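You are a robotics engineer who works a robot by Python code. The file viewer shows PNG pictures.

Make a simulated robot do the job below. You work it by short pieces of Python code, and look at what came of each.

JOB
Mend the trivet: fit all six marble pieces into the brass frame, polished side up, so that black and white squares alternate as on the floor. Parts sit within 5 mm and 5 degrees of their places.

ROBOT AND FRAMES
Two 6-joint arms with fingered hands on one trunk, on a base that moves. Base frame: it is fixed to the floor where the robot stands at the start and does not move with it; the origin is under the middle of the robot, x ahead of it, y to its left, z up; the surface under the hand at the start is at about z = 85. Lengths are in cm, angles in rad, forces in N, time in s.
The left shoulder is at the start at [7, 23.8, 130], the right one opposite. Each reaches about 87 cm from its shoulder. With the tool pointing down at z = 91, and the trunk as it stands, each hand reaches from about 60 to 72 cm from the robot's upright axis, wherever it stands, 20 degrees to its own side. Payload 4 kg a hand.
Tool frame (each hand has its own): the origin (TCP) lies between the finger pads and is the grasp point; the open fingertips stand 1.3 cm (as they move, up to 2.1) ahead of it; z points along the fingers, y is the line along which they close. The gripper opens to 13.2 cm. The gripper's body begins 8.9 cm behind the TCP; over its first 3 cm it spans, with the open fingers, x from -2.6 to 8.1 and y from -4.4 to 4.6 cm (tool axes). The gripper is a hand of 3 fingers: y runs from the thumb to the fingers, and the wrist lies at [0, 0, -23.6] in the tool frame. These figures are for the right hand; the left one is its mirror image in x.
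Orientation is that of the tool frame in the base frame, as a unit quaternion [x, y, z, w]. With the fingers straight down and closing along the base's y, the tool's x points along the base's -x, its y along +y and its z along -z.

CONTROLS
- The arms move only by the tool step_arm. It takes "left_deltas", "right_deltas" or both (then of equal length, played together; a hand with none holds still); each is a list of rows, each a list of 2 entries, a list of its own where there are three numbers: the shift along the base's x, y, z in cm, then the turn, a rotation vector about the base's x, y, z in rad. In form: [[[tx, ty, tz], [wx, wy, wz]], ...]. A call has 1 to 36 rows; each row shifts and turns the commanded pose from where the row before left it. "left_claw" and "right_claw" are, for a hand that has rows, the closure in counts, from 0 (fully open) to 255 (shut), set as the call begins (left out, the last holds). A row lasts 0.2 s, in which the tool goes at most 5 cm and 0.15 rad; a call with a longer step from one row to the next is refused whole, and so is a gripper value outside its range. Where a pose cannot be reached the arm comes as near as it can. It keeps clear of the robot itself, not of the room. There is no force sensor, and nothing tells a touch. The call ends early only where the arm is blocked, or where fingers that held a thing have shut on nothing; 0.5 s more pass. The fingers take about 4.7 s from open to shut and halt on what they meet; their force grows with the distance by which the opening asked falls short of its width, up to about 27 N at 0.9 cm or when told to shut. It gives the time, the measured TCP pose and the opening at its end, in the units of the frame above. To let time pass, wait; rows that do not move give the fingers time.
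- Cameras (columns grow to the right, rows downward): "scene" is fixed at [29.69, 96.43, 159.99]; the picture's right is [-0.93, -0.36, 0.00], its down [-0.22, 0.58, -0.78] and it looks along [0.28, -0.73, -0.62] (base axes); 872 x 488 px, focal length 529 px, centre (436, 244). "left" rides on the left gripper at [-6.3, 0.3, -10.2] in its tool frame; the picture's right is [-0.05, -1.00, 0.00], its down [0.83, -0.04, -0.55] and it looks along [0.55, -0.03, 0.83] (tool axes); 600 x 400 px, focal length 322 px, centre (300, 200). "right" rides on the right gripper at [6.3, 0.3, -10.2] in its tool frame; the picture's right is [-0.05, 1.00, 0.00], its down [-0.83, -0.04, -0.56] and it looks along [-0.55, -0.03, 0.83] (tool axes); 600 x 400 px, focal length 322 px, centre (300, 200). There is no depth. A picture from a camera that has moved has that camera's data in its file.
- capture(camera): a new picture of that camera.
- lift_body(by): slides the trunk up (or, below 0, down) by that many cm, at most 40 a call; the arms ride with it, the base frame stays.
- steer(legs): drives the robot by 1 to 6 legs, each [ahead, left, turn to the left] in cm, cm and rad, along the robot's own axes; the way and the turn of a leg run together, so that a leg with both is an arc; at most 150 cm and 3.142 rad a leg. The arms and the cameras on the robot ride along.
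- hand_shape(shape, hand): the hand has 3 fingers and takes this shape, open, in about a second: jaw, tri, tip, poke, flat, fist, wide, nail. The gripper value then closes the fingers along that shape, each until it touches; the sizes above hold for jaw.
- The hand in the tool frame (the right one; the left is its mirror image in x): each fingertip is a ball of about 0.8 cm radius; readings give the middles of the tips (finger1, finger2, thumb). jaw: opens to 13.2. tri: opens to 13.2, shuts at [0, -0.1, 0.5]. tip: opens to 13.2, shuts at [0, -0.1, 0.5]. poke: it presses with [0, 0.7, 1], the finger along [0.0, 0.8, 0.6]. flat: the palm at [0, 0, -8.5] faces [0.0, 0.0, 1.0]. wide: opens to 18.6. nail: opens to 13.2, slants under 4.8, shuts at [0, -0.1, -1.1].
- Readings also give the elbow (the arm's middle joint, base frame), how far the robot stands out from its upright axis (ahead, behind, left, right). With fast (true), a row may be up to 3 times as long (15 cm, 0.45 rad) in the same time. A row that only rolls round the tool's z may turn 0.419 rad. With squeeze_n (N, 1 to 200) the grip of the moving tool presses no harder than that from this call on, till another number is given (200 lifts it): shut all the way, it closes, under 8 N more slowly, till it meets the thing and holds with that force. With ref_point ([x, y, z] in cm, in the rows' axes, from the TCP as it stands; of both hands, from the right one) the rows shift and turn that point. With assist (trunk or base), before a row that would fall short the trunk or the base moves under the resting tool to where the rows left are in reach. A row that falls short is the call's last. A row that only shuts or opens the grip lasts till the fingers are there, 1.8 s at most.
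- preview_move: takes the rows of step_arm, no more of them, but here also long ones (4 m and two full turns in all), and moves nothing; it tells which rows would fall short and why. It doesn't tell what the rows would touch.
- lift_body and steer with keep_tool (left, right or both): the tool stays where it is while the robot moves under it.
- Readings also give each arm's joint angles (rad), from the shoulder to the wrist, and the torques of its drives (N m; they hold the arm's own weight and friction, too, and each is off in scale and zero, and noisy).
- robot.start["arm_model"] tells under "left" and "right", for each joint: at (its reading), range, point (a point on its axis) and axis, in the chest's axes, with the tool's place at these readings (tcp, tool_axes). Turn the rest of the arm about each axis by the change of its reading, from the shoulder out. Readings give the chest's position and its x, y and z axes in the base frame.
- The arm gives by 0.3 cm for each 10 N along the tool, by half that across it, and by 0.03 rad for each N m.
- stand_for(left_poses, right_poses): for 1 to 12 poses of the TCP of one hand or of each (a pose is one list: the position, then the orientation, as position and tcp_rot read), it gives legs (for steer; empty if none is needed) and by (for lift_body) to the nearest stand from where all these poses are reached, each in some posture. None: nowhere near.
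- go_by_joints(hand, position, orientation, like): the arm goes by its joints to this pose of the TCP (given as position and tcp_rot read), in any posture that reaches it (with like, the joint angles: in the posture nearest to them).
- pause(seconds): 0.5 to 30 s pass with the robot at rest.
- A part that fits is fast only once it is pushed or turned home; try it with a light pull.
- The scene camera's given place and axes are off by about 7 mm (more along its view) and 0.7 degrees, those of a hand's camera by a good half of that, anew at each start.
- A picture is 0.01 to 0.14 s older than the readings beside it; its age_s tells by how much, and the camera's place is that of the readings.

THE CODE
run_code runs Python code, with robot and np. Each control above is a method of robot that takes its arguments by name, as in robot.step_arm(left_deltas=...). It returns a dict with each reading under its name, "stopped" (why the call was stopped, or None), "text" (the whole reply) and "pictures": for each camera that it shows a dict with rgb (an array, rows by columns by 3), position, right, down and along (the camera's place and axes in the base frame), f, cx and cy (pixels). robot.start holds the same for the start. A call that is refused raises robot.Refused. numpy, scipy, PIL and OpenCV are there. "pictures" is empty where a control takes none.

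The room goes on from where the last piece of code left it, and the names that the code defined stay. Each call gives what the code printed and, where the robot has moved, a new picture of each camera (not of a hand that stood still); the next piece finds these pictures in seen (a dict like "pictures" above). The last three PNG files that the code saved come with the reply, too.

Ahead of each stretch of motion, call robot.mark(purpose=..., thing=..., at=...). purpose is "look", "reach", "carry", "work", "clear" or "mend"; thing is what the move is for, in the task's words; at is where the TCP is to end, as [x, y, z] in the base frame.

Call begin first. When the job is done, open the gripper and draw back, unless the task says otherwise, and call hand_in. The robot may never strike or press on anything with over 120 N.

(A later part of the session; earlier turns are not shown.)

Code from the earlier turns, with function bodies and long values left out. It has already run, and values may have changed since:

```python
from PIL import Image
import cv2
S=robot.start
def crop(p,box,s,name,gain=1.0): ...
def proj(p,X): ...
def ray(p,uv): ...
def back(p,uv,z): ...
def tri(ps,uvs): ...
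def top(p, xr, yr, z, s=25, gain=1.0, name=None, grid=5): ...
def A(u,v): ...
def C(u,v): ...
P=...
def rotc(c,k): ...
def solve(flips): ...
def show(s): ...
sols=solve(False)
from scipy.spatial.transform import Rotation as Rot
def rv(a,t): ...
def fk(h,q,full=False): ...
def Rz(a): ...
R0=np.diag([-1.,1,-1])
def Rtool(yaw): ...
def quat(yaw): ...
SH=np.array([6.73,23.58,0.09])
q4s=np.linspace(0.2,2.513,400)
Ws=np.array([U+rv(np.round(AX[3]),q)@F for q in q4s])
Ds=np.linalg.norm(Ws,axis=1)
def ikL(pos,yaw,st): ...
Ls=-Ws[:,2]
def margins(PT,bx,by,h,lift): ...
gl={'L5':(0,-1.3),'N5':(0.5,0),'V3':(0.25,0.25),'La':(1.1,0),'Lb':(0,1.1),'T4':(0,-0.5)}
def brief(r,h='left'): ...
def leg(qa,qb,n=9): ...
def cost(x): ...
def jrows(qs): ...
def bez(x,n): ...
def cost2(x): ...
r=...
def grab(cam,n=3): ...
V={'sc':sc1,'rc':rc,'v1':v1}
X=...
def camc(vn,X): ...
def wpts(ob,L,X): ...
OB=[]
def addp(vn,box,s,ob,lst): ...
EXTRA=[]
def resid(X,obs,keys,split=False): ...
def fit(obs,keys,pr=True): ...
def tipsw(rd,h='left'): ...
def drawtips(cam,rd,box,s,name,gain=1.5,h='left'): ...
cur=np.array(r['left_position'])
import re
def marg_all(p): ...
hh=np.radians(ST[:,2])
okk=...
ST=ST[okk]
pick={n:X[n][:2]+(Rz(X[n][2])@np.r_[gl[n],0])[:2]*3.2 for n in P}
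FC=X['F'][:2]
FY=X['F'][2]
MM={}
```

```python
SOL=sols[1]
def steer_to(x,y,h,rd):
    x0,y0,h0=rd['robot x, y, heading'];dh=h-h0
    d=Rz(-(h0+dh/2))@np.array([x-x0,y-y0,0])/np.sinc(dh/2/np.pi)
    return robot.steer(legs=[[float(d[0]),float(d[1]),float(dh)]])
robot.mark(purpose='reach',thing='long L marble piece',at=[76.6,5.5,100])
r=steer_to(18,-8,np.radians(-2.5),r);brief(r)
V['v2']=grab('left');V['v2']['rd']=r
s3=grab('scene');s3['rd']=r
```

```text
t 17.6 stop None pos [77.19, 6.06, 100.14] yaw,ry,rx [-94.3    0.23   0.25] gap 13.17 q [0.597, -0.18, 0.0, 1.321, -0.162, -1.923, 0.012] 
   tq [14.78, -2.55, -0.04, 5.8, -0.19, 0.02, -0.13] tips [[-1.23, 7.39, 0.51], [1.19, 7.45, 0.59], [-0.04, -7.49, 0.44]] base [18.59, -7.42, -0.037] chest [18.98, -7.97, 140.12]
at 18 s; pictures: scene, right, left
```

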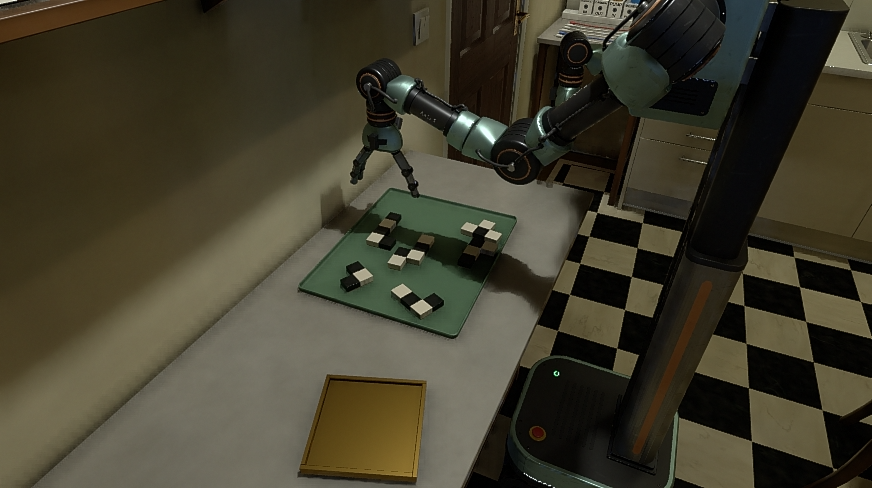

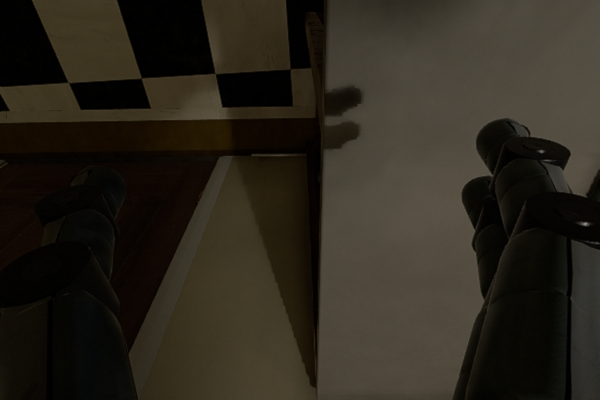

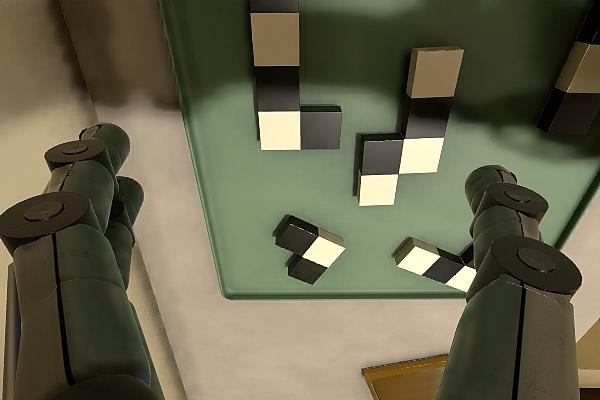

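```python
from scipy.ndimage import map_coordinates,gaussian_filter
def samples(ob,cam,ns=6,bottom=True):
    L=[];L2=[];ts=np.linspace(-.78,.78,ns)
    if ob[0]=='F':
        for d in((1,0),(-1,0),(0,1),(0,-1)):
            nw=Rz(X[ob][2])@np.r_[d,0];t=np.array([-d[1],d[0]])
            for outer,lev in((1,0),(0,0),(0,1)):
                v=cam['position']-wpts(ob,[[*d,outer,lev]],X)[0]
                if v@nw/v[2]>-(0.05 if outer else 0.25): continue
                for s in np.linspace(-.9,.9,ns*4):
                    L.append([*(d+t*s),outer,lev]);L2.append([*(d+t*(s+.01)),outer,lev])
        return np.array(L),np.array(L2)
    cells=P[ob[:2]]
    for (i,j) in cells:
        for d in((1,0),(-1,0),(0,1),(0,-1)):
            t=np.array([-d[1],d[0]]);nw=Rz(X[ob][2])@np.r_[d,0]
            if (i+d[0],j+d[1]) in cells:
                if sum(d)>0:
                    for s in ts: L.append([i+d[0]/2,j+d[1]/2,*(t*s),0]);L2.append([i+d[0]/2,j+d[1]/2,*(t*(s+.01)),0])
                continue
            v=cam['position']-wpts(ob,[[i,j,*d,0]],X)[0];f=v@nw/v[2]
            if -0.0<f<0.12: continue
            for lev in([0,1] if f>0.2 and bottom else [0]):
                for s in ts: L.append([i,j,*(d+t*s),lev]);L2.append([i,j,*(d+t*(s+.01)),lev])
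    return np.array(L),np.array(L2)
def edges(vn,ob,rad=3,ns=6,bottom=True,sig=1.2,thr=4,skip=None):
    cam=camc(vn,X);L,L2=samples(ob,cam,ns,bottom)
    if len(L)==0: return None
    uv=proj(cam,wpts(ob,L,X));t=proj(cam,wpts(ob,L2,X))-uv;t/=np.linalg.norm(t,axis=1)[:,None];n=np.c_[-t[:,1],t[:,0]]
    im=V[vn]['rgb'].astype(float);H,W=im.shape[:2];mask=V[vn].get('mask');keep=[];U=[]
    dep=(wpts(ob,L,X)-cam['position'])@cam['along']
    ss=np.arange(-rad-1,rad+1.01,.25)
    for k in range(len(L)):
        u,v=uv[k]
        if dep[k]<3 or not(4<u<W-4 and 4<v<H-4) or (mask is not None and mask[int(v),int(u)]) or (skip is not None and skip[int(v),int(u)]): continue
        pp=uv[k]+ss[:,None,None]*n[k]+np.linspace(-2,2,5)[None,:,None]*t[k]*(0.5 if V[vn]['cam']=='scene' else 1)-0.5
        pr=np.stack([map_coordinates(im[...,c],[pp[...,1],pp[...,0]],order=1,mode='nearest').mean(1) for c in range(3)],1)
        g=np.linalg.norm(pr[4:]-pr[:-4],axis=1)/1.73;s=ss[2:-2];i=np.argmax(g*np.exp(-.5*(s/(1.5*rad))**2))
        if g[i]<thr or i<2 or i>len(g)-3: continue
        w=g[i-2:i+3]-g[i-2:i+3].min()+1e-6
        keep.append(k);U.append(uv[k]+n[k]*(w@s[i-2:i+3]/w.sum()))
    if len(keep)<3: return None
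    return dict(v=vn,ob=ob,L=L[keep],uv=np.array(U),n=n[keep],sig=sig)
def polymask(polys):
    m=np.zeros((400,600),np.uint8)
    for p in polys: cv2.fillPoly(m,[np.array(p,np.int32)],1)
    return cv2.dilate(m,np.ones((9,9),np.uint8))
MOPEN=polymask([[(0,400),(0,208),(45,190),(42,148),(85,122),(115,120),(133,142),(122,175),(145,185),(137,290),(165,400)],[(435,400),(465,275),(472,215),(462,178),(480,162),(510,166),(550,195),(542,240),(584,262),(580,400)]])
V['v1']['mask']=V['v2']['mask']=MOPEN
def overlay(vn,obs,name,s=2,gain=1.3,box=None,meas=None):
    cam=camc(vn,X);H,W=cam['rgb'].shape[:2];box=box or (0,0,W,H);crop(cam,box,s,name,gain);im=np.array(Image.open(name))
    for ob in obs:
        L,_=samples(ob,cam,8)
        if len(L)==0: continue
        for uv in proj(cam,wpts(ob,L,X)):
            if abs(uv).max()<2000: cv2.circle(im,tuple(int(x) for x in (uv-box[:2])*s),1,(255,0,0),-1)
    for o in meas or []:
        if o['v']==vn:
            for uv in o['uv']: cv2.circle(im,tuple(int(x) for x in (uv-box[:2])*s),1,(0,255,255),-1)
    Image.fromarray(im).save(name)
X['e_v1']=np.zeros(6);X['e_v2']=np.zeros(6)
pairs=[('v1','La'),('v1','N5'),('v1','V3'),('v2','L5'),('v2','N5'),('v2','V3'),('v2','La'),('v2','Lb')]+[('rc',n) for n in('L5','N5','V3','La','T4')]
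for rad in(5,3,2):
    EO=[e for e in(edges(v,o,rad if v=='v2' else 2,bottom=v!='rc') for v,o in pairs) if e]
    fit(OB+EO,list(X),rad==2)
overlay('v2',list(P)+['F'],'a.png',2.4,meas=EO)
```

```text
left [ 0.155 -0.06  -0.267 -0.009 -0.003  0.001] +- [0.195 0.201 0.222 0.002 0.002 0.003]
right [ 0.114 -0.027  0.399 -0.003  0.001 -0.002] +- [0.201 0.199 0.229 0.003 0.003 0.003]
scene [-0.19  -0.267 -0.668  0.017  0.003 -0.011] +- [0.314 0.315 0.49  0.002 0.002 0.003]
c [3.199] +- [0.014]
g [0.051] +- [0.007]
th [1.365] +- [0.025]
zt [86.773] +- [0.26]
L5 [78.77   9.331 -0.021] +- [0.21  0.209 0.005]
N5 [67.384 11.757  0.018] +- [0.197 0.206 0.003]
V3 [75.095 22.286 -0.549] +- [0.207 0.222 0.006]
La [59.693 26.7   -0.475] +- [0.196 0.222 0.004]
Lb [56.103  2.119 -0.037] +- [0.204 0.206 0.009]
T4 [56.519 -2.577 -0.153] +- [0.199 0.218 0.015]
F [57.558 53.85   0.305] +- [0.217 0.288 0.003]
fi [8.002] +- [0.041]
fo [8.732] +- [0.045]
zr [86.499] +- [0.261]
zf [85.952] +- [0.267]
e_v1 [-0.011 -0.01   0.009  0.    -0.    -0.001] +- [0.055 0.053 0.051 0.002 0.002 0.002]
e_v2 [ 0.002  0.003 -0.005  0.001 -0.     0.   ] +- [0.056 0.053 0.051 0.002 0.002 0.002]
[('sc', 'N5', 8, 0.16), ('sc', 'L5', 4, 0.24), ('sc', 'La', 6, 0.28), ('sc', 'T4', 6, 0.3), ('sc', 'Lb', 6, 0.39), ('sc', 'V3', 8, 0.21), ('rc', 'N5', 8, 0.19), ('rc', 'L5', 4, 0.46), ('rc', 'La', 4, 0.3), ('rc', 'T4', 4, 0.2), ('rc', 'V3', 8, 0.37), ('v1', 'La', 14, 0.17), ('v1', 'N5', 10, 0.2), ('v1', 'V3', 4, 0.4), ('sc', 'F', 20, 0.2), ('v1', 'F', 14, 0.28), ('v1', 'La', 98, 0.12), ('v1', 'N5', 55, 0.08), ('v1', 'V3', 16, 0.12), ('v2', 'L5', 71, 0.16), ('v2', 'N5', 112, 0.14), ('v2', 'V3', 80, 0.14), ('v2', 'La', 62, 0.12), ('v2', 'Lb', 43, 0.15), ('rc', 'L5', 79, 0.16), ('rc', 'N5', 89, 0.16), ('rc', 'V3', 46, 0.34),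 ('rc', 'La', 55, 0.17), ('rc', 'T4', 20, 0.42)]
at 18 s; pictures: a.png
```

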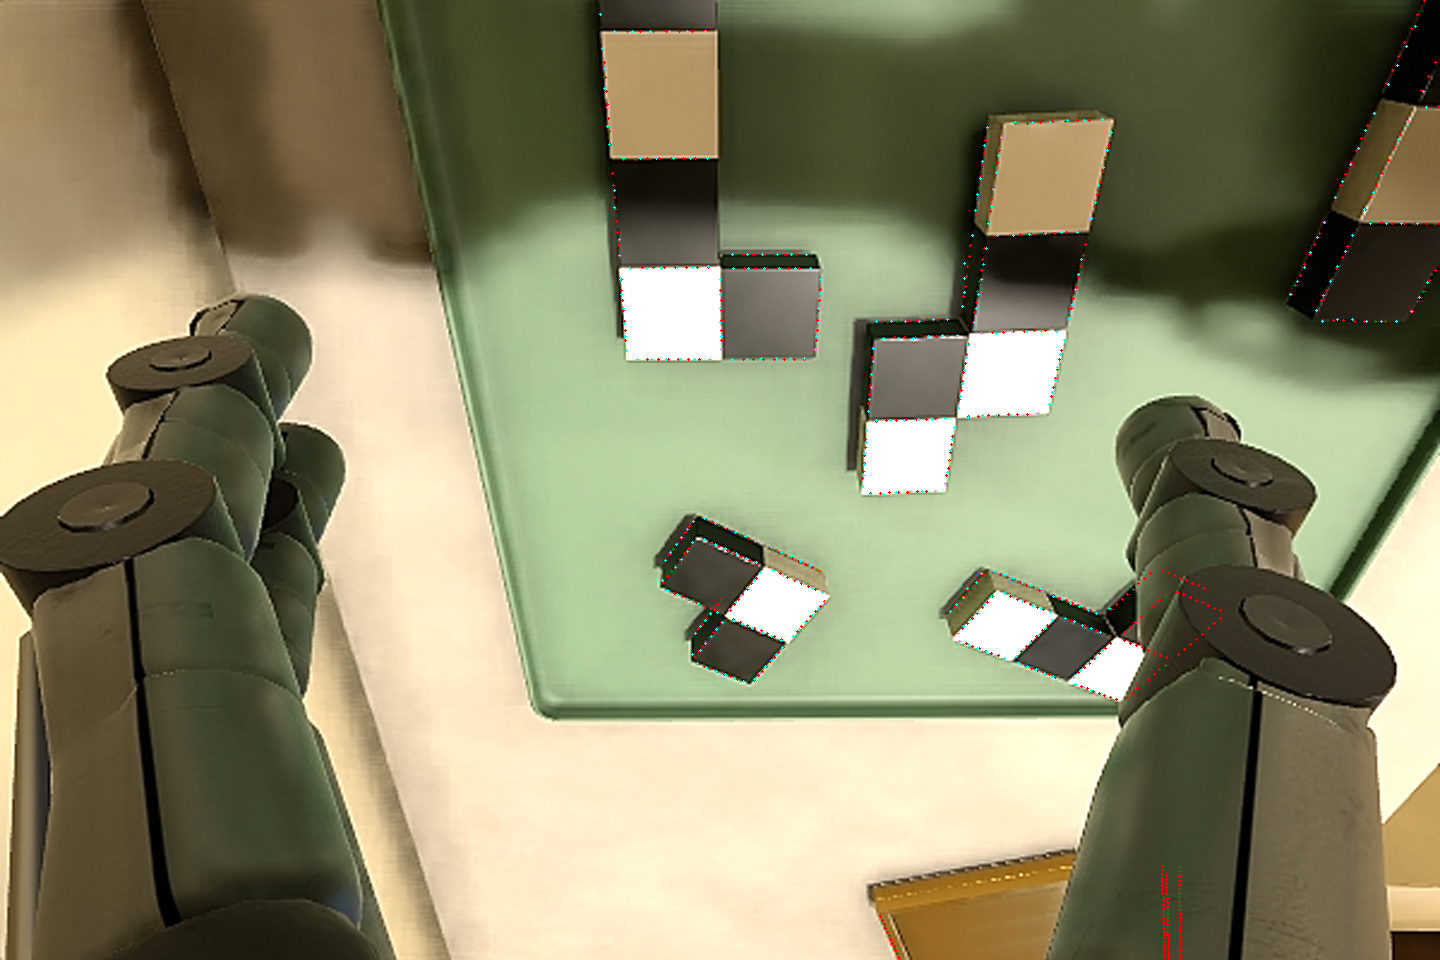

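```python
from scipy.interpolate import PchipInterpolator
LOG=[(S,S['pictures']['left']),(V['v1']['rd'],V['v1']),(V['v2']['rd'],V['v2'])]
def pose(rd): return np.array(rd['left_position']),Rot.from_quat(rd['left_tcp_rot']).as_matrix()
def line_rows(dp,dr,n):
    t=np.linspace(0,1,n+1);t=0.5*t+0.5*t*t*(3-2*t) if n>3 else t
    return [[(np.array(dp)*a).tolist(),(np.array(dr)*a).tolist()] for a in np.diff(t)]
def run(rows,**kw):
    global r
    t=robot.preview_move(left_deltas=rows)['text']
    if not t.startswith('every'): raise RuntimeError(t)
    r=robot.step_arm(left_deltas=rows,**kw);brief(r);return r
def goto(p,yaw,n,**kw):
    p0,Rc=pose(r)
    return run(line_rows(np.array(p)-p0,Rot.from_matrix(Rtool(yaw)@Rc.T).as_rotvec(),n),**kw)
def view(vn,mask=None):
    V[vn]=grab('left');V[vn]['rd']=r;V[vn]['mask']=mask;X['e_'+vn]=np.zeros(6);LOG.append((r,V[vn]))
    V[vn]['scene']=grab('scene')
def rel():
    for rd,p in LOG:
        p0,Rt=pose(rd);print((Rt.T@(p['position']-p0)).round(2),(Rt.T@p['right']).round(4),(Rt.T@p['along']).round(4))
def ppt(n,ij): return X[n][:2]+(Rz(X[n][2])@np.r_[ij,0])[:2]*3.2
g=ppt('L5',(0,-1.2));psi=X['L5'][2]-np.pi/2
robot.mark(purpose='reach',thing='long L marble piece',at=[*g,87])
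goto([*g,89.6],psi,11,left_claw=155);view('v3');rel()
```

```text
t 20.4 stop None pos [78.57, 5.54, 89.63] yaw,ry,rx [-90.97  -0.32  -0.  ] gap 5.13 q [0.618, -0.154, 0.0, 0.958, -0.127, -1.574, 0.108] 
   tq [15.6, -1.69, 0.05, 5.85, -0.1, 0.14, -0.1] tips [[-1.24, 3.24, 0.54], [1.24, 3.33, 0.52], [-0.03, -3.51, 0.39]] base [18.59, -7.42, -0.037] chest [18.86, -7.84, 140.11]
[ -6.38   0.5  -10.17] [-0.0546 -0.9985  0.0004] [ 0.5544 -0.03    0.8317]
[ -6.24   0.37 -10.31] [-0.0528 -0.9986  0.001 ] [ 0.5538 -0.0283  0.8322]
[ -6.27   0.39 -10.1 ] [-0.0534 -0.9986  0.0011] [ 0.5553 -0.0287  0.8311]
[ -6.23   0.26 -10.24] [-0.0518 -0.9986 -0.0007] [ 0.5559 -0.0293  0.8307]
at 20 s; pictures: scene, left
```

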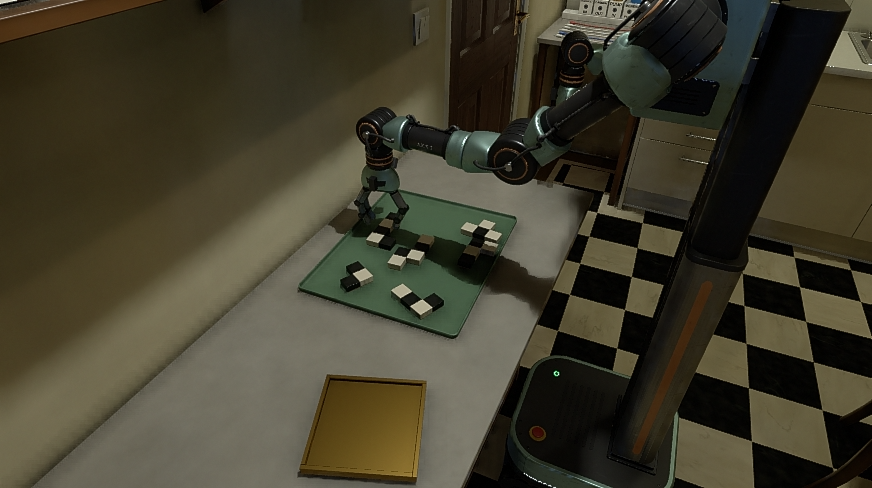

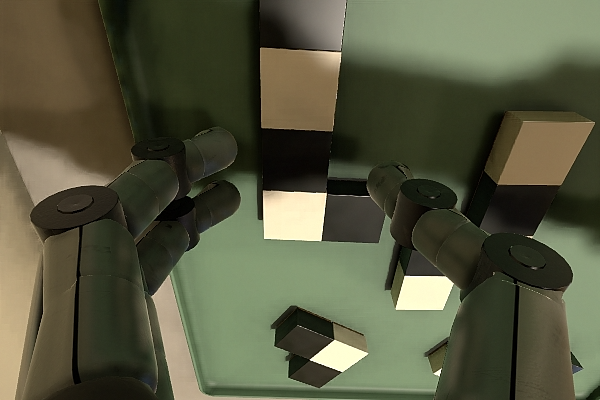

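```python
M52=polymask([[(12,400),(38,250),(28,212),(55,190),(110,183),(133,160),(130,145),(160,135),(190,137),(215,124),(238,140),(236,165),(215,178),(240,188),(238,212),(200,235),(160,300),(168,400)],[(450,400),(458,290),(395,245),(388,215),(366,190),(370,165),(400,160),(420,178),(457,190),(490,232),(560,245),(575,275),(578,400)]])
V['v3']['mask']=M52
pairs+=[('v3','L5'),('v3','N5'),('v3','V3')]
for rad in(5,2):
    EO=[e for e in(edges(v,o,rad if v=='v3' else 2,bottom=v!='rc') for v,o in pairs) if e]
    fit(OB+EO,list(X),rad==2)
drawtips(camc('v3',X),r,(160,110,440,240),5.5,'a.png',2.5)
c=camc('sc',X);c['rgb']=V['v3']['scene']['rgb'];drawtips(c,r,(340,180,430,255),11,'b.png',2.5)
```

```text
left [ 0.147 -0.068 -0.298 -0.008 -0.003  0.003] +- [0.193 0.2   0.22  0.002 0.002 0.002]
right [ 0.116 -0.041  0.403 -0.003 -0.    -0.002] +- [0.2   0.198 0.228 0.003 0.003 0.003]
scene [-0.209 -0.306 -0.453  0.018  0.003 -0.01 ] +- [0.309 0.31  0.437 0.002 0.002 0.003]
c [3.194] +- [0.011]
g [0.054] +- [0.006]
th [1.383] +- [0.019]
zt [86.831] +- [0.241]
L5 [78.716  9.264 -0.019] +- [0.198 0.203 0.003]
N5 [67.345 11.695  0.018] +- [0.192 0.201 0.003]
V3 [75.043 22.19  -0.551] +- [0.197 0.212 0.005]
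La [59.683 26.615 -0.477] +- [0.193 0.213 0.004]
Lb [56.069  2.083 -0.036] +- [0.202 0.204 0.009]
T4 [56.495 -2.615 -0.153] +- [0.197 0.215 0.015]
F [57.578 53.71   0.304] +- [0.211 0.262 0.003]
fi [7.988] +- [0.036]
fo [8.717] +- [0.04]
zr [86.536] +- [0.243]
zf [85.99] +- [0.248]
e_v1 [-0.023 -0.021  0.01  -0.    -0.    -0.   ] +- [0.053 0.051 0.047 0.002 0.002 0.001]
e_v2 [-0.028 -0.006 -0.007  0.001  0.001  0.001] +- [0.047 0.044 0.045 0.002 0.002 0.001]
e_v3 [ 0.042  0.02   0.002  0.001 -0.    -0.002] +- [0.047 0.044 0.046 0.002 0.002 0.001]
[('sc', 'N5', 8, 0.15), ('sc', 'L5', 4, 0.25), ('sc', 'La', 6, 0.26), ('sc', 'T4', 6, 0.31), ('sc', 'Lb', 6, 0.38), ('sc', 'V3', 8, 0.23), ('rc', 'N5', 8, 0.2), ('rc', 'L5', 4, 0.51), ('rc', 'La', 4, 0.31), ('rc', 'T4', 4, 0.21), ('rc', 'V3', 8, 0.34), ('v1', 'La', 14, 0.17), ('v1', 'N5', 10, 0.21), ('v1', 'V3', 4, 0.41), ('sc', 'F', 20, 0.21), ('v1', 'F', 14, 0.28), ('v1', 'La', 98, 0.11), ('v1', 'N5', 55, 0.09), ('v1', 'V3', 16, 0.11), ('v2', 'L5', 71, 0.16), ('v2', 'N5', 112, 0.13), ('v2', 'V3', 81, 0.13), ('v2', 'La', 62, 0.13), ('v2', 'Lb', 43, 0.29), ('rc', 'L5', 80, 0.17), ('rc', 'N5', 89, 0.17), ('rc', 'V3', 46, 0.28), ('rc', 'La', 55, 0.19), ('rc', 'T4', 20, 0.43), ('v3', 'L5', 80, 0.18), ('v3', 'N5', 74, 0.13), ('v3', 'V3', 81, 0.22)]
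at 20 s; pictures: a.png, b.png
```

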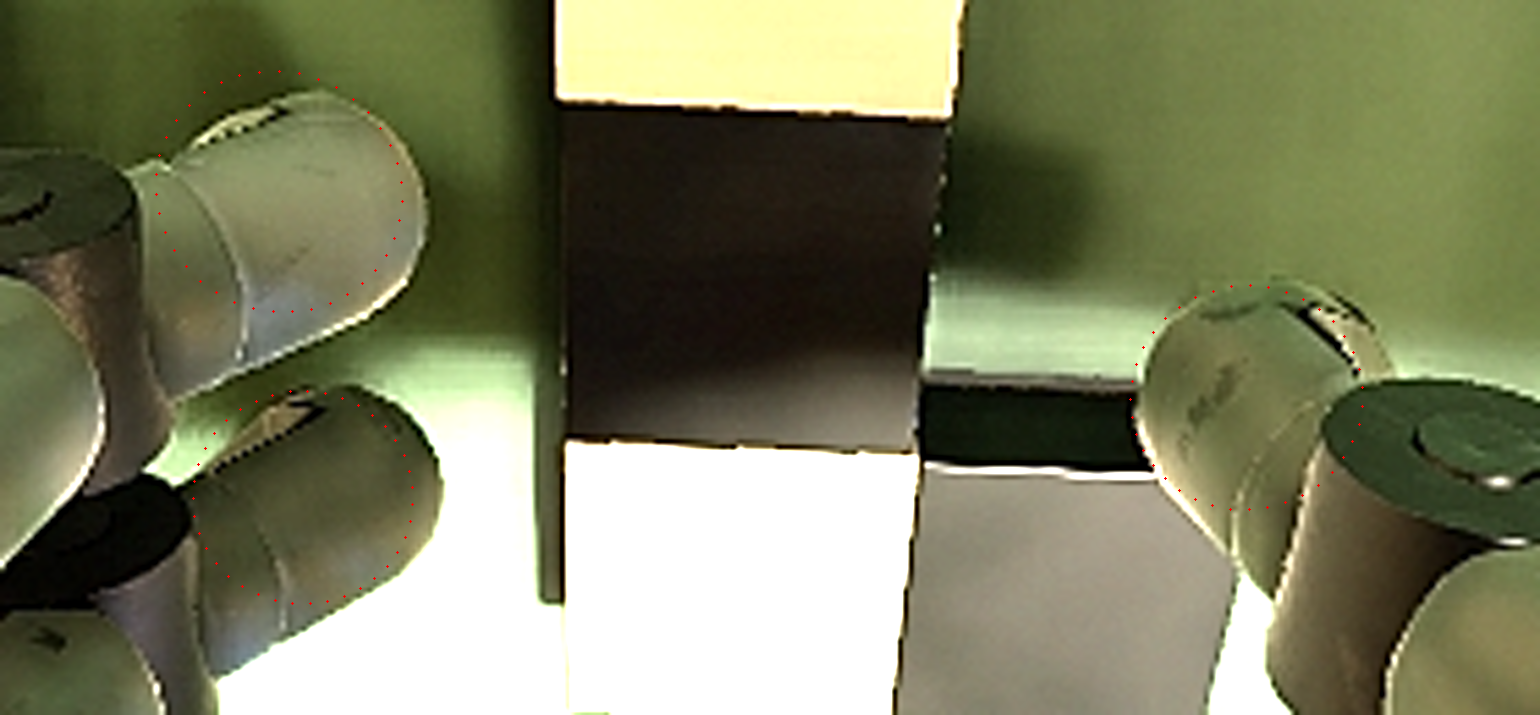

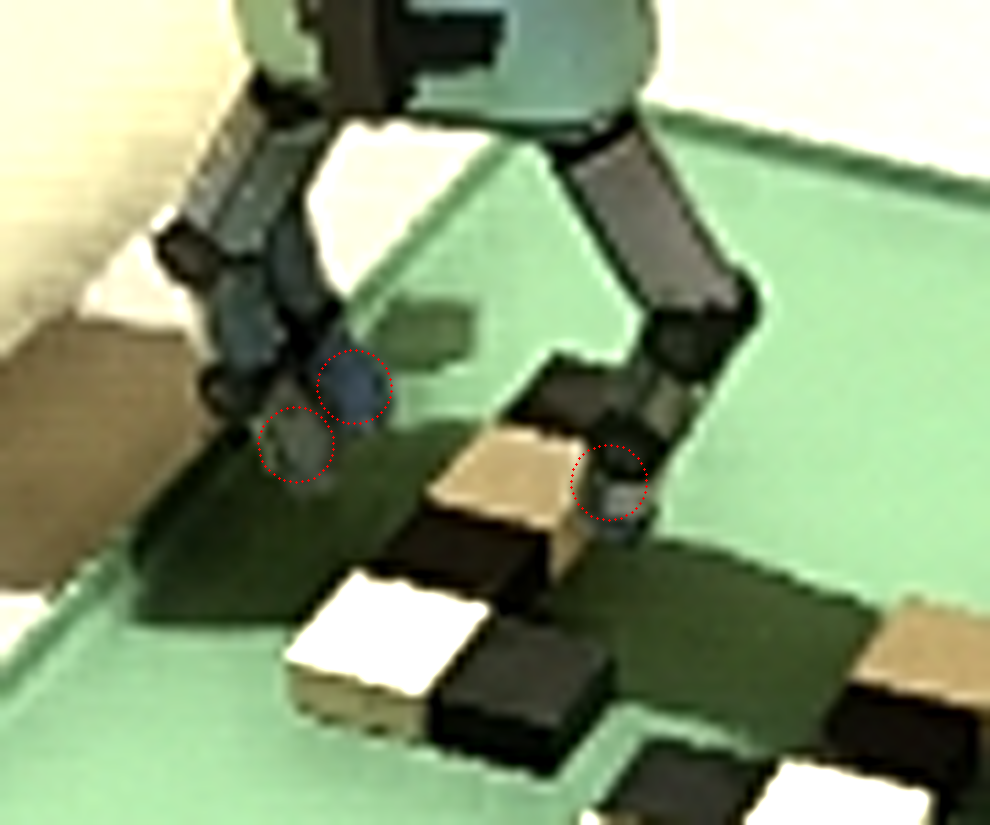

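```python
CT=np.array([-6.28,0.34,-10.2]);a_=np.array([.5545,-.029,.8316]);a_/=np.linalg.norm(a_);r_=np.array([-.0528,-.9986,0]);r_-=a_*(a_@r_);r_/=np.linalg.norm(r_)
CR=np.c_[r_,np.cross(a_,r_),a_]
V['tool']=dict(position=CT,right=CR[:,0],down=CR[:,1],along=CR[:,2],f=321.9,cx=300.,cy=200.,rgb=None,cam='left')
def tcp_cam(vn,corr=True):
    p=V[vn];R=np.c_[p['right'],p['down'],p['along']];pos=p['position']
    if corr: e=X['e_'+vn];pos=pos+e[:3];R=Rot.from_rotvec(e[3:]).as_matrix()@R
    Rt=Rot.from_matrix(R@CR.T).as_matrix();return pos-Rt@CT,Rt
SIL=[]
def adds(c,k,box,s,pts): SIL.append((np.array(c),k,np.array(pts)/s+box))
adds((-1.21,3.27,.52),0,(160,110),5.5,[(330,92),(385,122),(418,170),(428,215),(415,268),(375,315)])
adds((1.21,3.29,.52),0,(160,110),5.5,[(345,386),(400,405),(435,452),(443,490),(430,540),(390,585)])
adds((0,-3.5,.4),1,(160,110),5.5,[(1275,283),(1200,302),(1155,350),(1138,410),(1155,470)])
adds((-1.21,7.41,.53),0,(40,100),3,[(205,68),(248,88),(270,130),(262,168)])
adds((1.21,7.41,.53),0,(40,100),3,[(255,228),(295,243),(312,278),(303,310)])
adds((0,-7.46,.42),1,(40,100),3,[(1360,196),(1305,212),(1275,255),(1282,292)])
X['rb']=np.array([.8,.83])
def silres(X):
    c=camc('tool',X);o=[]
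    for ctr,k,uv in SIL:
        rr=ray(c,uv);rr/=np.linalg.norm(rr,axis=1)[:,None]
        o.append(np.linalg.norm(np.cross(rr,ctr-c['position']),axis=1)-X['rb'][k])
    return np.concatenate(o+[(X['rb']-[.8,.83])])/0.06
STIP=[(tipsw(V['v1']['rd'])[1],np.array([190,432])/10+(395,180)),(tipsw(r)[1],np.array([302,457])/11+(340,180)),(tipsw(r)[2],np.array([615,502])/11+(340,180))]
def stres(X):
    c=camc('sc',X);return np.concatenate([proj(c,p)-uv for p,uv in STIP])/0.7
EXTRA[:]=[silres,stres,lambda X:(X['c']-3.2)/0.01]
fit(OB+EO,list(X));print((silres(X)*.06).round(2),stres(X).round(1))
for vn in('v1','v2','v3'): print(tcp_cam(vn,False)[0].round(2),tcp_cam(vn)[0].round(2),V[vn]['rd']['left_position'])
print('cmd',g)
```

```text
left [ 0.001  0.029 -0.468 -0.009 -0.005  0.004] +- [0.043 0.03  0.057 0.002 0.002 0.002]
right [ 0.103  0.102  0.304 -0.004 -0.    -0.001] +- [0.162 0.163 0.129 0.003 0.003 0.002]
scene [-0.388 -0.352 -0.553  0.019  0.004 -0.008] +- [0.266 0.266 0.349 0.002 0.002 0.003]
c [3.196] +- [0.007]
g [0.055] +- [0.005]
th [1.384] +- [0.019]
zt [87.018] +- [0.069]
L5 [78.879  9.245 -0.021] +- [0.05  0.048 0.003]
N5 [67.506 11.691  0.016] +- [0.047 0.05  0.003]
V3 [75.223 22.182 -0.552] +- [0.054 0.063 0.005]
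La [59.86  26.626 -0.478] +- [0.059 0.073 0.003]
Lb [56.214  2.09  -0.038] +- [0.081 0.067 0.009]
T4 [56.633 -2.601 -0.155] +- [0.075 0.098 0.015]
F [57.784 53.747  0.302] +- [0.102 0.148 0.003]
fi [7.991] +- [0.031]
fo [8.72] +- [0.035]
zr [86.72] +- [0.098]
zf [86.175] +- [0.109]
e_v1 [-0.023 -0.008  0.006 -0.    -0.     0.   ] +- [0.048 0.048 0.046 0.002 0.002 0.001]
e_v2 [-0.036 -0.011 -0.004  0.001  0.001  0.001] +- [0.045 0.043 0.044 0.001 0.002 0.001]
e_v3 [ 0.038  0.005  0.002  0.    -0.    -0.002] +- [0.043 0.042 0.043 0.001 0.002 0.001]
rb [0.801 0.849] +- [0.026 0.028]
[('sc', 'N5', 8, 0.16), ('sc', 'L5', 4, 0.19), ('sc', 'La', 6, 0.23), ('sc', 'T4', 6, 0.28), ('sc', 'Lb', 6, 0.38), ('sc', 'V3', 8, 0.23), ('rc', 'N5', 8, 0.18), ('rc', 'L5', 4, 0.52), ('rc', 'La', 4, 0.3), ('rc', 'T4', 4, 0.21), ('rc', 'V3', 8, 0.34), ('v1', 'La', 14, 0.17), ('v1', 'N5', 10, 0.21), ('v1', 'V3', 4, 0.4), ('sc', 'F', 20, 0.22), ('v1', 'F', 14, 0.29), ('v1', 'La', 98, 0.12), ('v1', 'N5', 55, 0.09), ('v1', 'V3', 16, 0.13), ('v2', 'L5', 71, 0.17), ('v2', 'N5', 112, 0.14), ('v2', 'V3', 81, 0.14), ('v2', 'La', 62, 0.15), ('v2', 'Lb', 43, 0.3), ('rc', 'L5', 80, 0.17), ('rc', 'N5', 89, 0.16), ('rc', 'V3', 46, 0.26), ('rc', 'La', 55, 0.17), ('rc', 'T4', 20, 0.43), ('v3', 'L5', 80, 0.18), ('v3', 'N5', 74, 0.13), ('v3', 'V3', 81, 0.21)]
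[-0.04 -0.05 -0.04 -0.01  0.01  0.06  0.04  0.03 -0.01 -0.03 -0.05 -0.02  0.03  0.02  0.01  0.03  0.04 -0.07 -0.02  0.02  0.07  0.04  0.08  0.03 -0.04  0.05
 -0.04 -0.06 -0.05  0.    0.02] [ 0.   0.9  0.1 -0.2  0.1 -1.2]
[ 57.94  16.05 100.15] [ 57.92  16.04 100.16] [57.9, 16.02, 100.05]
[ 77.24   6.07 100.04] [ 77.19   6.07 100.04] [77.19, 6.06, 100.14]
[78.49  5.61 89.68] [78.54  5.62 89.68] [78.57, 5.54, 89.63]
cmd [78.68930244  5.49215542]
at 20 s; pictures: none, as the robot has not moved
```

```python
def now(vn,corr=True):
    p1,R1=tcp_cam(vn,corr);p2,R2=pose(V[vn]['rd']);w=0.65 if corr else 0.5
    return w*p1+(1-w)*p2,Rot.from_matrix([R1,R2]).mean([w,1-w]).as_matrix()
def grip_pose(n,ij,k,dz=0.2):
    psi=X[n][2]+k*np.pi/2
    return np.r_[ppt(n,ij),X['zt'][0]+dz]+Rtool(psi)[:,1]*0.085,psi
p0,Rc=now('v3');gp,psi=grip_pose('L5',(0,-1.2),-1);print(gp,np.degrees(psi))
run(line_rows(gp-p0,Rot.from_matrix(Rtool(psi)@Rc.T).as_rotvec(),4))
view('v4',M52);print(tcp_cam('v4')[0])
if np.abs(now('v4',False)[0]-gp).max()<0.2:
    run([[[0,0,0],[0,0,0]]]*2,left_claw=255,squeeze_n=15);view('v5')
```

```text
[78.8848391   5.40402914 87.21804933] -91.18688478455496
t 21.8 stop None pos [78.9, 5.47, 87.11] yaw,ry,rx [-90.97   0.32   0.  ] gap 5.13 q [0.66, -0.145, 0.0, 0.808, -0.115, -1.475, 0.12] 
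   tq [15.67, -1.68, 0.01, 5.91, -0.1, 0.08, -0.07] tips [[-1.24, 3.24, 0.54], [1.24, 3.33, 0.52], [-0.03, -3.51, 0.39]] base [18.59, -7.42, -0.037] chest [18.87, -7.83, 140.11]
[78.71986892  5.36889358 87.1569697 ]
t 24.0 stop None pos [78.87, 5.49, 87.07] yaw,ry,rx [-90.97   0.32   0.  ] gap 2.75 q [0.656, -0.145, 0.0, 0.812, -0.115, -1.477, 0.12] 
   tq [16.55, -2.26, 0.02, 6.33, -0.12, 0.0, -0.11] tips [[-1.09, 2.13, 0.49], [1.22, 2.07, 0.47], [0.0, -2.17, 0.43]] base [18.59, -7.42, -0.037] chest [18.91, -7.83, 140.1]
at 24 s; pictures: scene, left
```

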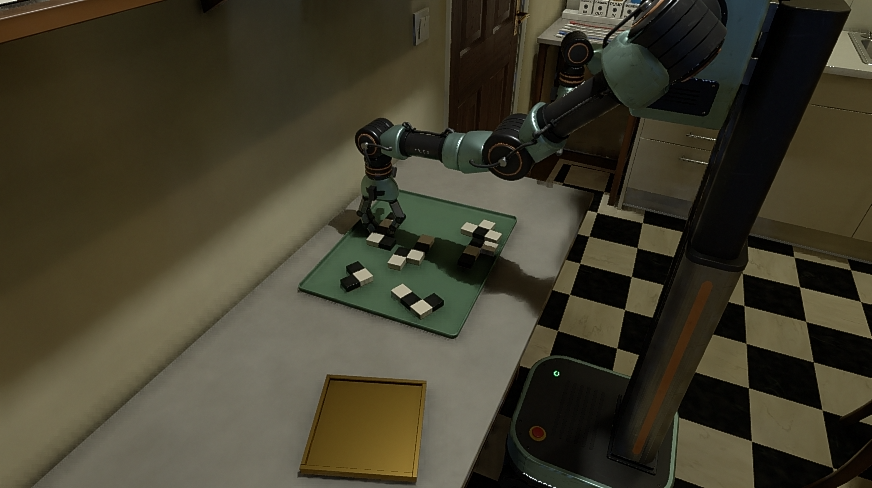

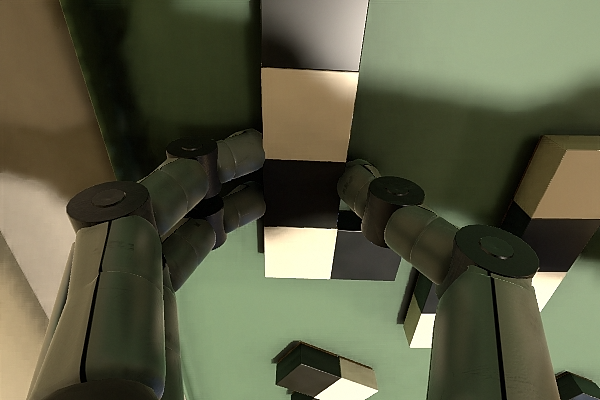

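```python
M31=polymask([[(25,400),(58,275),(74,235),(64,205),(90,185),(140,178),(168,158),(165,143),(190,135),(220,138),(252,126),(265,135),(266,220),(228,238),(178,295),(180,400)],[(428,400),(430,315),(442,290),(390,252),(360,235),(360,217),(336,195),(338,172),(355,157),(385,175),(422,187),(462,223),(530,235),(545,285),(558,400)]])
V['v5']['mask']=M31
def hview(vn):
    V['h'+vn]=dict(position=R0@CT,right=R0@CR[:,0],down=R0@CR[:,1],along=R0@CR[:,2],f=321.9,cx=300.,cy=200.,rgb=V[vn]['rgb'],cam='left',mask=V[vn]['mask']);return 'h'+vn
def R6(ps): return Rot.from_rotvec([ps[4],ps[5],0]).as_matrix()@Rz(ps[2])
def to6(p,R):
    ax=np.cross([0,0,1],R[:,2]);T=Rot.from_rotvec(ax).as_matrix();Y=T.T@R
    return np.array([p[0],p[1],np.arctan2(Y[1,0],Y[0,0]),p[2],ax[0],ax[1]])
def init_hand(n,vn):
    p,Rt=tcp_cam(vn);Rw=Rt@R0.T
    X[n+'h']=to6(Rw.T@(np.r_[X[n][:2],X['zt']]-p),Rw.T@Rz(X[n][2]))
def fit_hand(n,vn,rads=(7,3,2)):
    h=hview(vn)
    for rad in rads:
        e=edges(h,n+'h',rad,ns=10,bottom=False);fit([e],[n+'h'],rad==rads[-1])
    return e
def held_world(n,vn):
    p,Rt=tcp_cam(vn);Rw=Rt@R0.T;ps=X[n+'h']
    return to6(p+Rw@ps[[0,1,3]],Rw@R6(ps))
def place6(n,off=(0,0),dz=0):
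    k,a,b=SOL[n][:3];F=X['F']
    xy=F[:2]+(Rz(F[2])@np.array([(a-2)*3.2+off[0],(b-2)*3.2+off[1],0]))[:2]
    return np.r_[xy,F[2]+k*np.pi/2,X['zf'][0]+X['th'][0]+dz,0,0]
def tool_for(n,w6):
    ps=X[n+'h'];Rw=R6(w6)@R6(ps).T
    return w6[[0,1,3]]-Rw@ps[[0,1,3]],Rw@R0
def yaw_of(R): Y=R@R0.T;return np.arctan2(Y[1,0]-Y[0,1],Y[0,0]+Y[1,1])
def path_rows(p0,Rc,wps,R1,dyaw,lead=2.2,tail=0.5,vmax=4.2):
    W=np.array([p0]+list(wps),float);s=np.r_[0,np.cumsum(np.linalg.norm(np.diff(W,axis=0),axis=1))]
    f=PchipInterpolator(s,W);ss=np.linspace(0,s[-1],600);pp=f(ss)
    u=np.clip((ss-lead)/(s[-1]-lead-tail),0,1)
    d=yaw_of(R1)-yaw_of(Rc);d+=2*np.pi*np.round((dyaw-d)/(2*np.pi))
    rest=Rot.from_matrix(R1@(Rz(d)@Rc).T).as_rotvec()
    v=np.minimum(vmax,np.minimum(0.8+0.45*ss,1.0+0.5*(s[-1]-ss)))[1:]
    dt=np.maximum(np.linalg.norm(np.diff(pp,axis=0),axis=1)/v,np.diff(u)*(abs(d)+np.linalg.norm(rest))/0.145);T=np.r_[0,np.cumsum(dt)]
    n=int(np.ceil(T[-1]));sk=np.interp(np.linspace(0,T[-1],n+1),T,ss);pk=f(sk);uk=np.interp(sk,ss,u)
    Rk=[Rot.from_rotvec(rest*a).as_matrix()@Rz(d*a) for a in uk]
    return [[(pk[i+1]-pk[i]).tolist(),Rot.from_matrix(Rk[i+1]@Rk[i].T).as_rotvec().tolist()] for i in range(n)]
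pairs+=[('v4','L5'),('v4','N5'),('v4','V3'),('v5','N5'),('v5','V3')]
for rad in(5,2):
    EO=[e for e in(edges(v,o,rad if v in('v4','v5') else 2,bottom=v!='rc') for v,o in pairs) if e]
    fit(OB+EO,list(X),False)
print({k:X[k].round(3) for k in('left','zt','th','e_v4','e_v5','F','zf')})
init_hand('L5','v5');print(X['L5h']);e=fit_hand('L5','v5');print(held_world('L5','v5'))
overlay('hv5',['L5h'],'a.png',2,meas=[e])
pt,Rt=tool_for('L5',place6('L5',(0.6,-0.6),2.2));print(pt,np.degrees(yaw_of(Rt)))
p0,Rc=now('v5')
rows=path_rows(p0,Rc,[p0+[0,0,2.2],p0+[-1.5,3,4.5],[67,32,92.5],pt+[1.5,-3,0.8],pt],Rt,np.radians(109));print(len(rows))
robot.mark(purpose='carry',thing='long L marble piece',at=tool_for('L5',place6('L5'))[0].tolist())
run(rows);view('v6',M31)
```

```text
{'left': array([-0.001,  0.033, -0.466, -0.008, -0.005,  0.005]), 'zt': array([87.022]), 'th': array([1.393]), 'e_v4': array([ 0.052,  0.044,  0.005,  0.001, -0.001, -0.001]), 'e_v5': array([ 0.054,  0.024,  0.004,  0.001, -0.   , -0.001]), 'F': array([57.786, 53.699,  0.301]), 'zf': array([86.168])}
[-3.78645332  0.00562777  1.57054164 -0.106043    0.0042387  -0.00028202]
L5h [-3.784 -0.043  1.568 -0.101  0.007  0.003] +- [0.018 0.011 0.002 0.026 0.008 0.006]
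[('hv5', 'L5h', 104, 0.17)]
[78.78446411  9.20753921 -0.02311656 87.02752399  0.00334026 -0.00290279]
[54.12379823 58.69128121 89.87356092] 17.401611846477984
19
t 28.8 stop None pos [54.18, 58.64, 89.86] yaw,ry,rx [17.14 -0.23  0.03] gap 2.75 q [-0.157, 1.103, 0.0, 1.098, 1.215, -1.218, 1.464] 
   tq [5.34, 16.02, 0.1, 1.96, -0.19, 0.1, -0.03] tips [[-1.09, 2.13, 0.49], [1.22, 2.07, 0.47], [0.0, -2.17, 0.43]] base [18.59, -7.42, -0.037] chest [18.65, -7.62, 140.16]
at 29 s; pictures: scene, left, a.png
```

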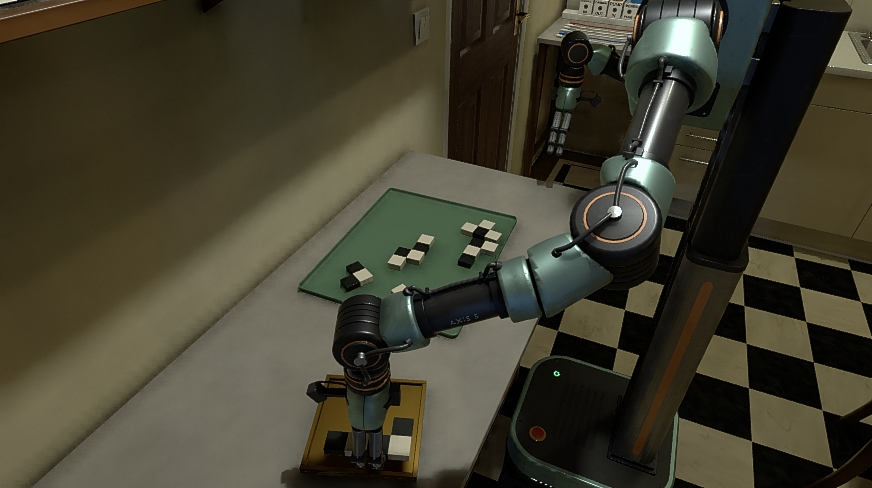

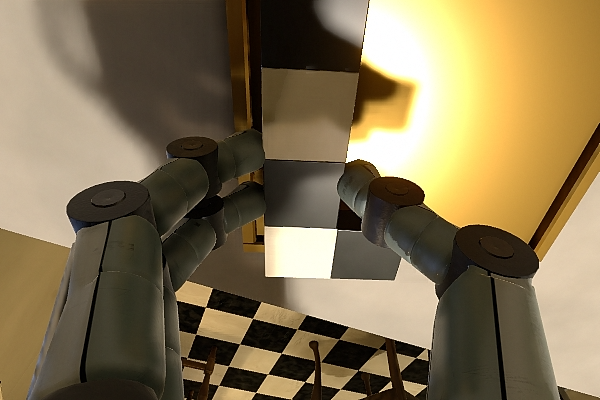

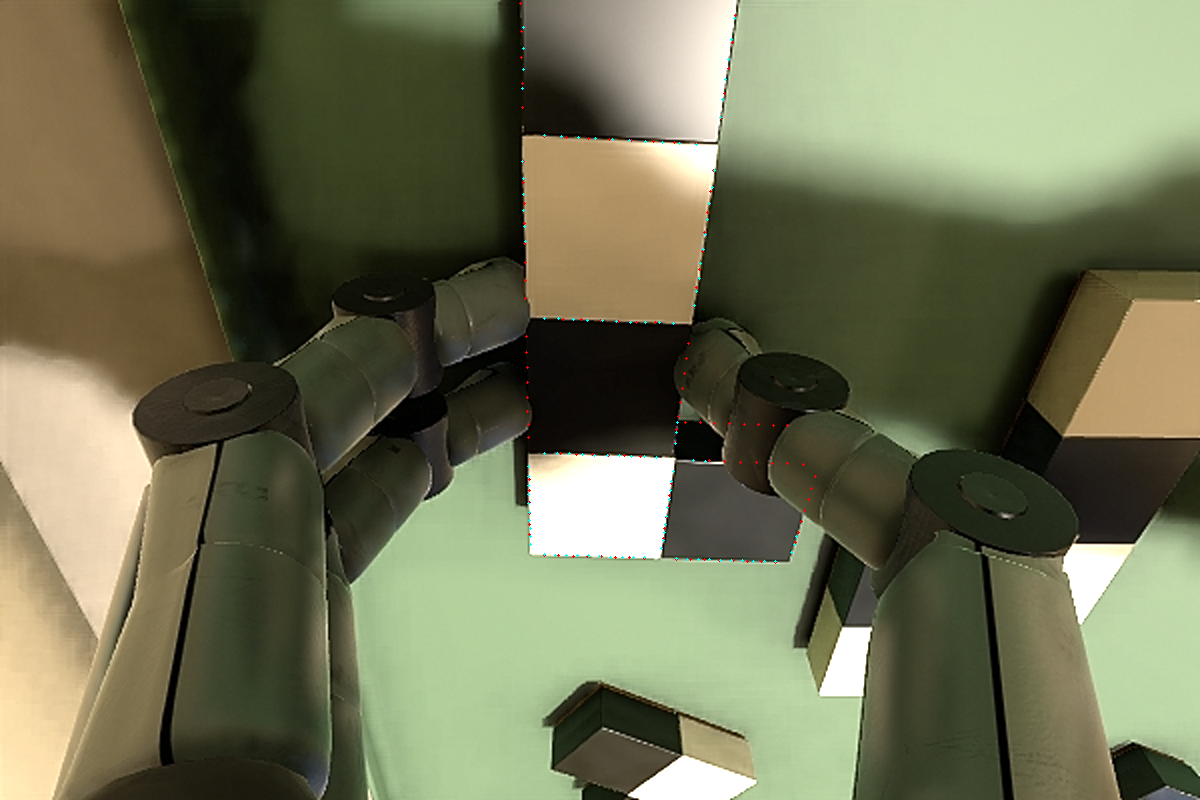

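```python
e=fit_hand('L5','v6',(3,2))
def frame_overlay(vn,name,box,s,gain=1.3,ob='F',cam=None):
    cam=cam or camc(vn,X);crop(cam,box,s,name,gain);im=np.array(Image.open(name))
    for outer,lev,col in((1,0,(255,0,0)),(0,0,(0,255,255)),(0,1,(0,255,0))):
        for d in((1,0),(-1,0),(0,1),(0,-1)):
            t=np.array([-d[1],d[0]])
            for uv in proj(cam,wpts(ob,[[*(d+t*a),outer,lev] for a in np.linspace(-1,1,50)],X)):
                if abs(uv).max()<2000: cv2.circle(im,tuple(int(x) for x in (uv-box[:2])*s),1,col,-1)
    Image.fromarray(im).save(name)
frame_overlay('v6','a.png',(200,0,300,270),4.5,1.8)
frame_overlay('v6','b.png',(510,110,600,280),6,1.2)
frame_overlay('v6','c.png',(225,200,285,270),14,1.8)
```

```text
L5h [-3.778 -0.044  1.568 -0.121  0.008 -0.007] +- [0.017 0.011 0.002 0.025 0.008 0.005]
[('hv6', 'L5h', 104, 0.16)]
at 29 s; pictures: a.png, b.png, c.png
```

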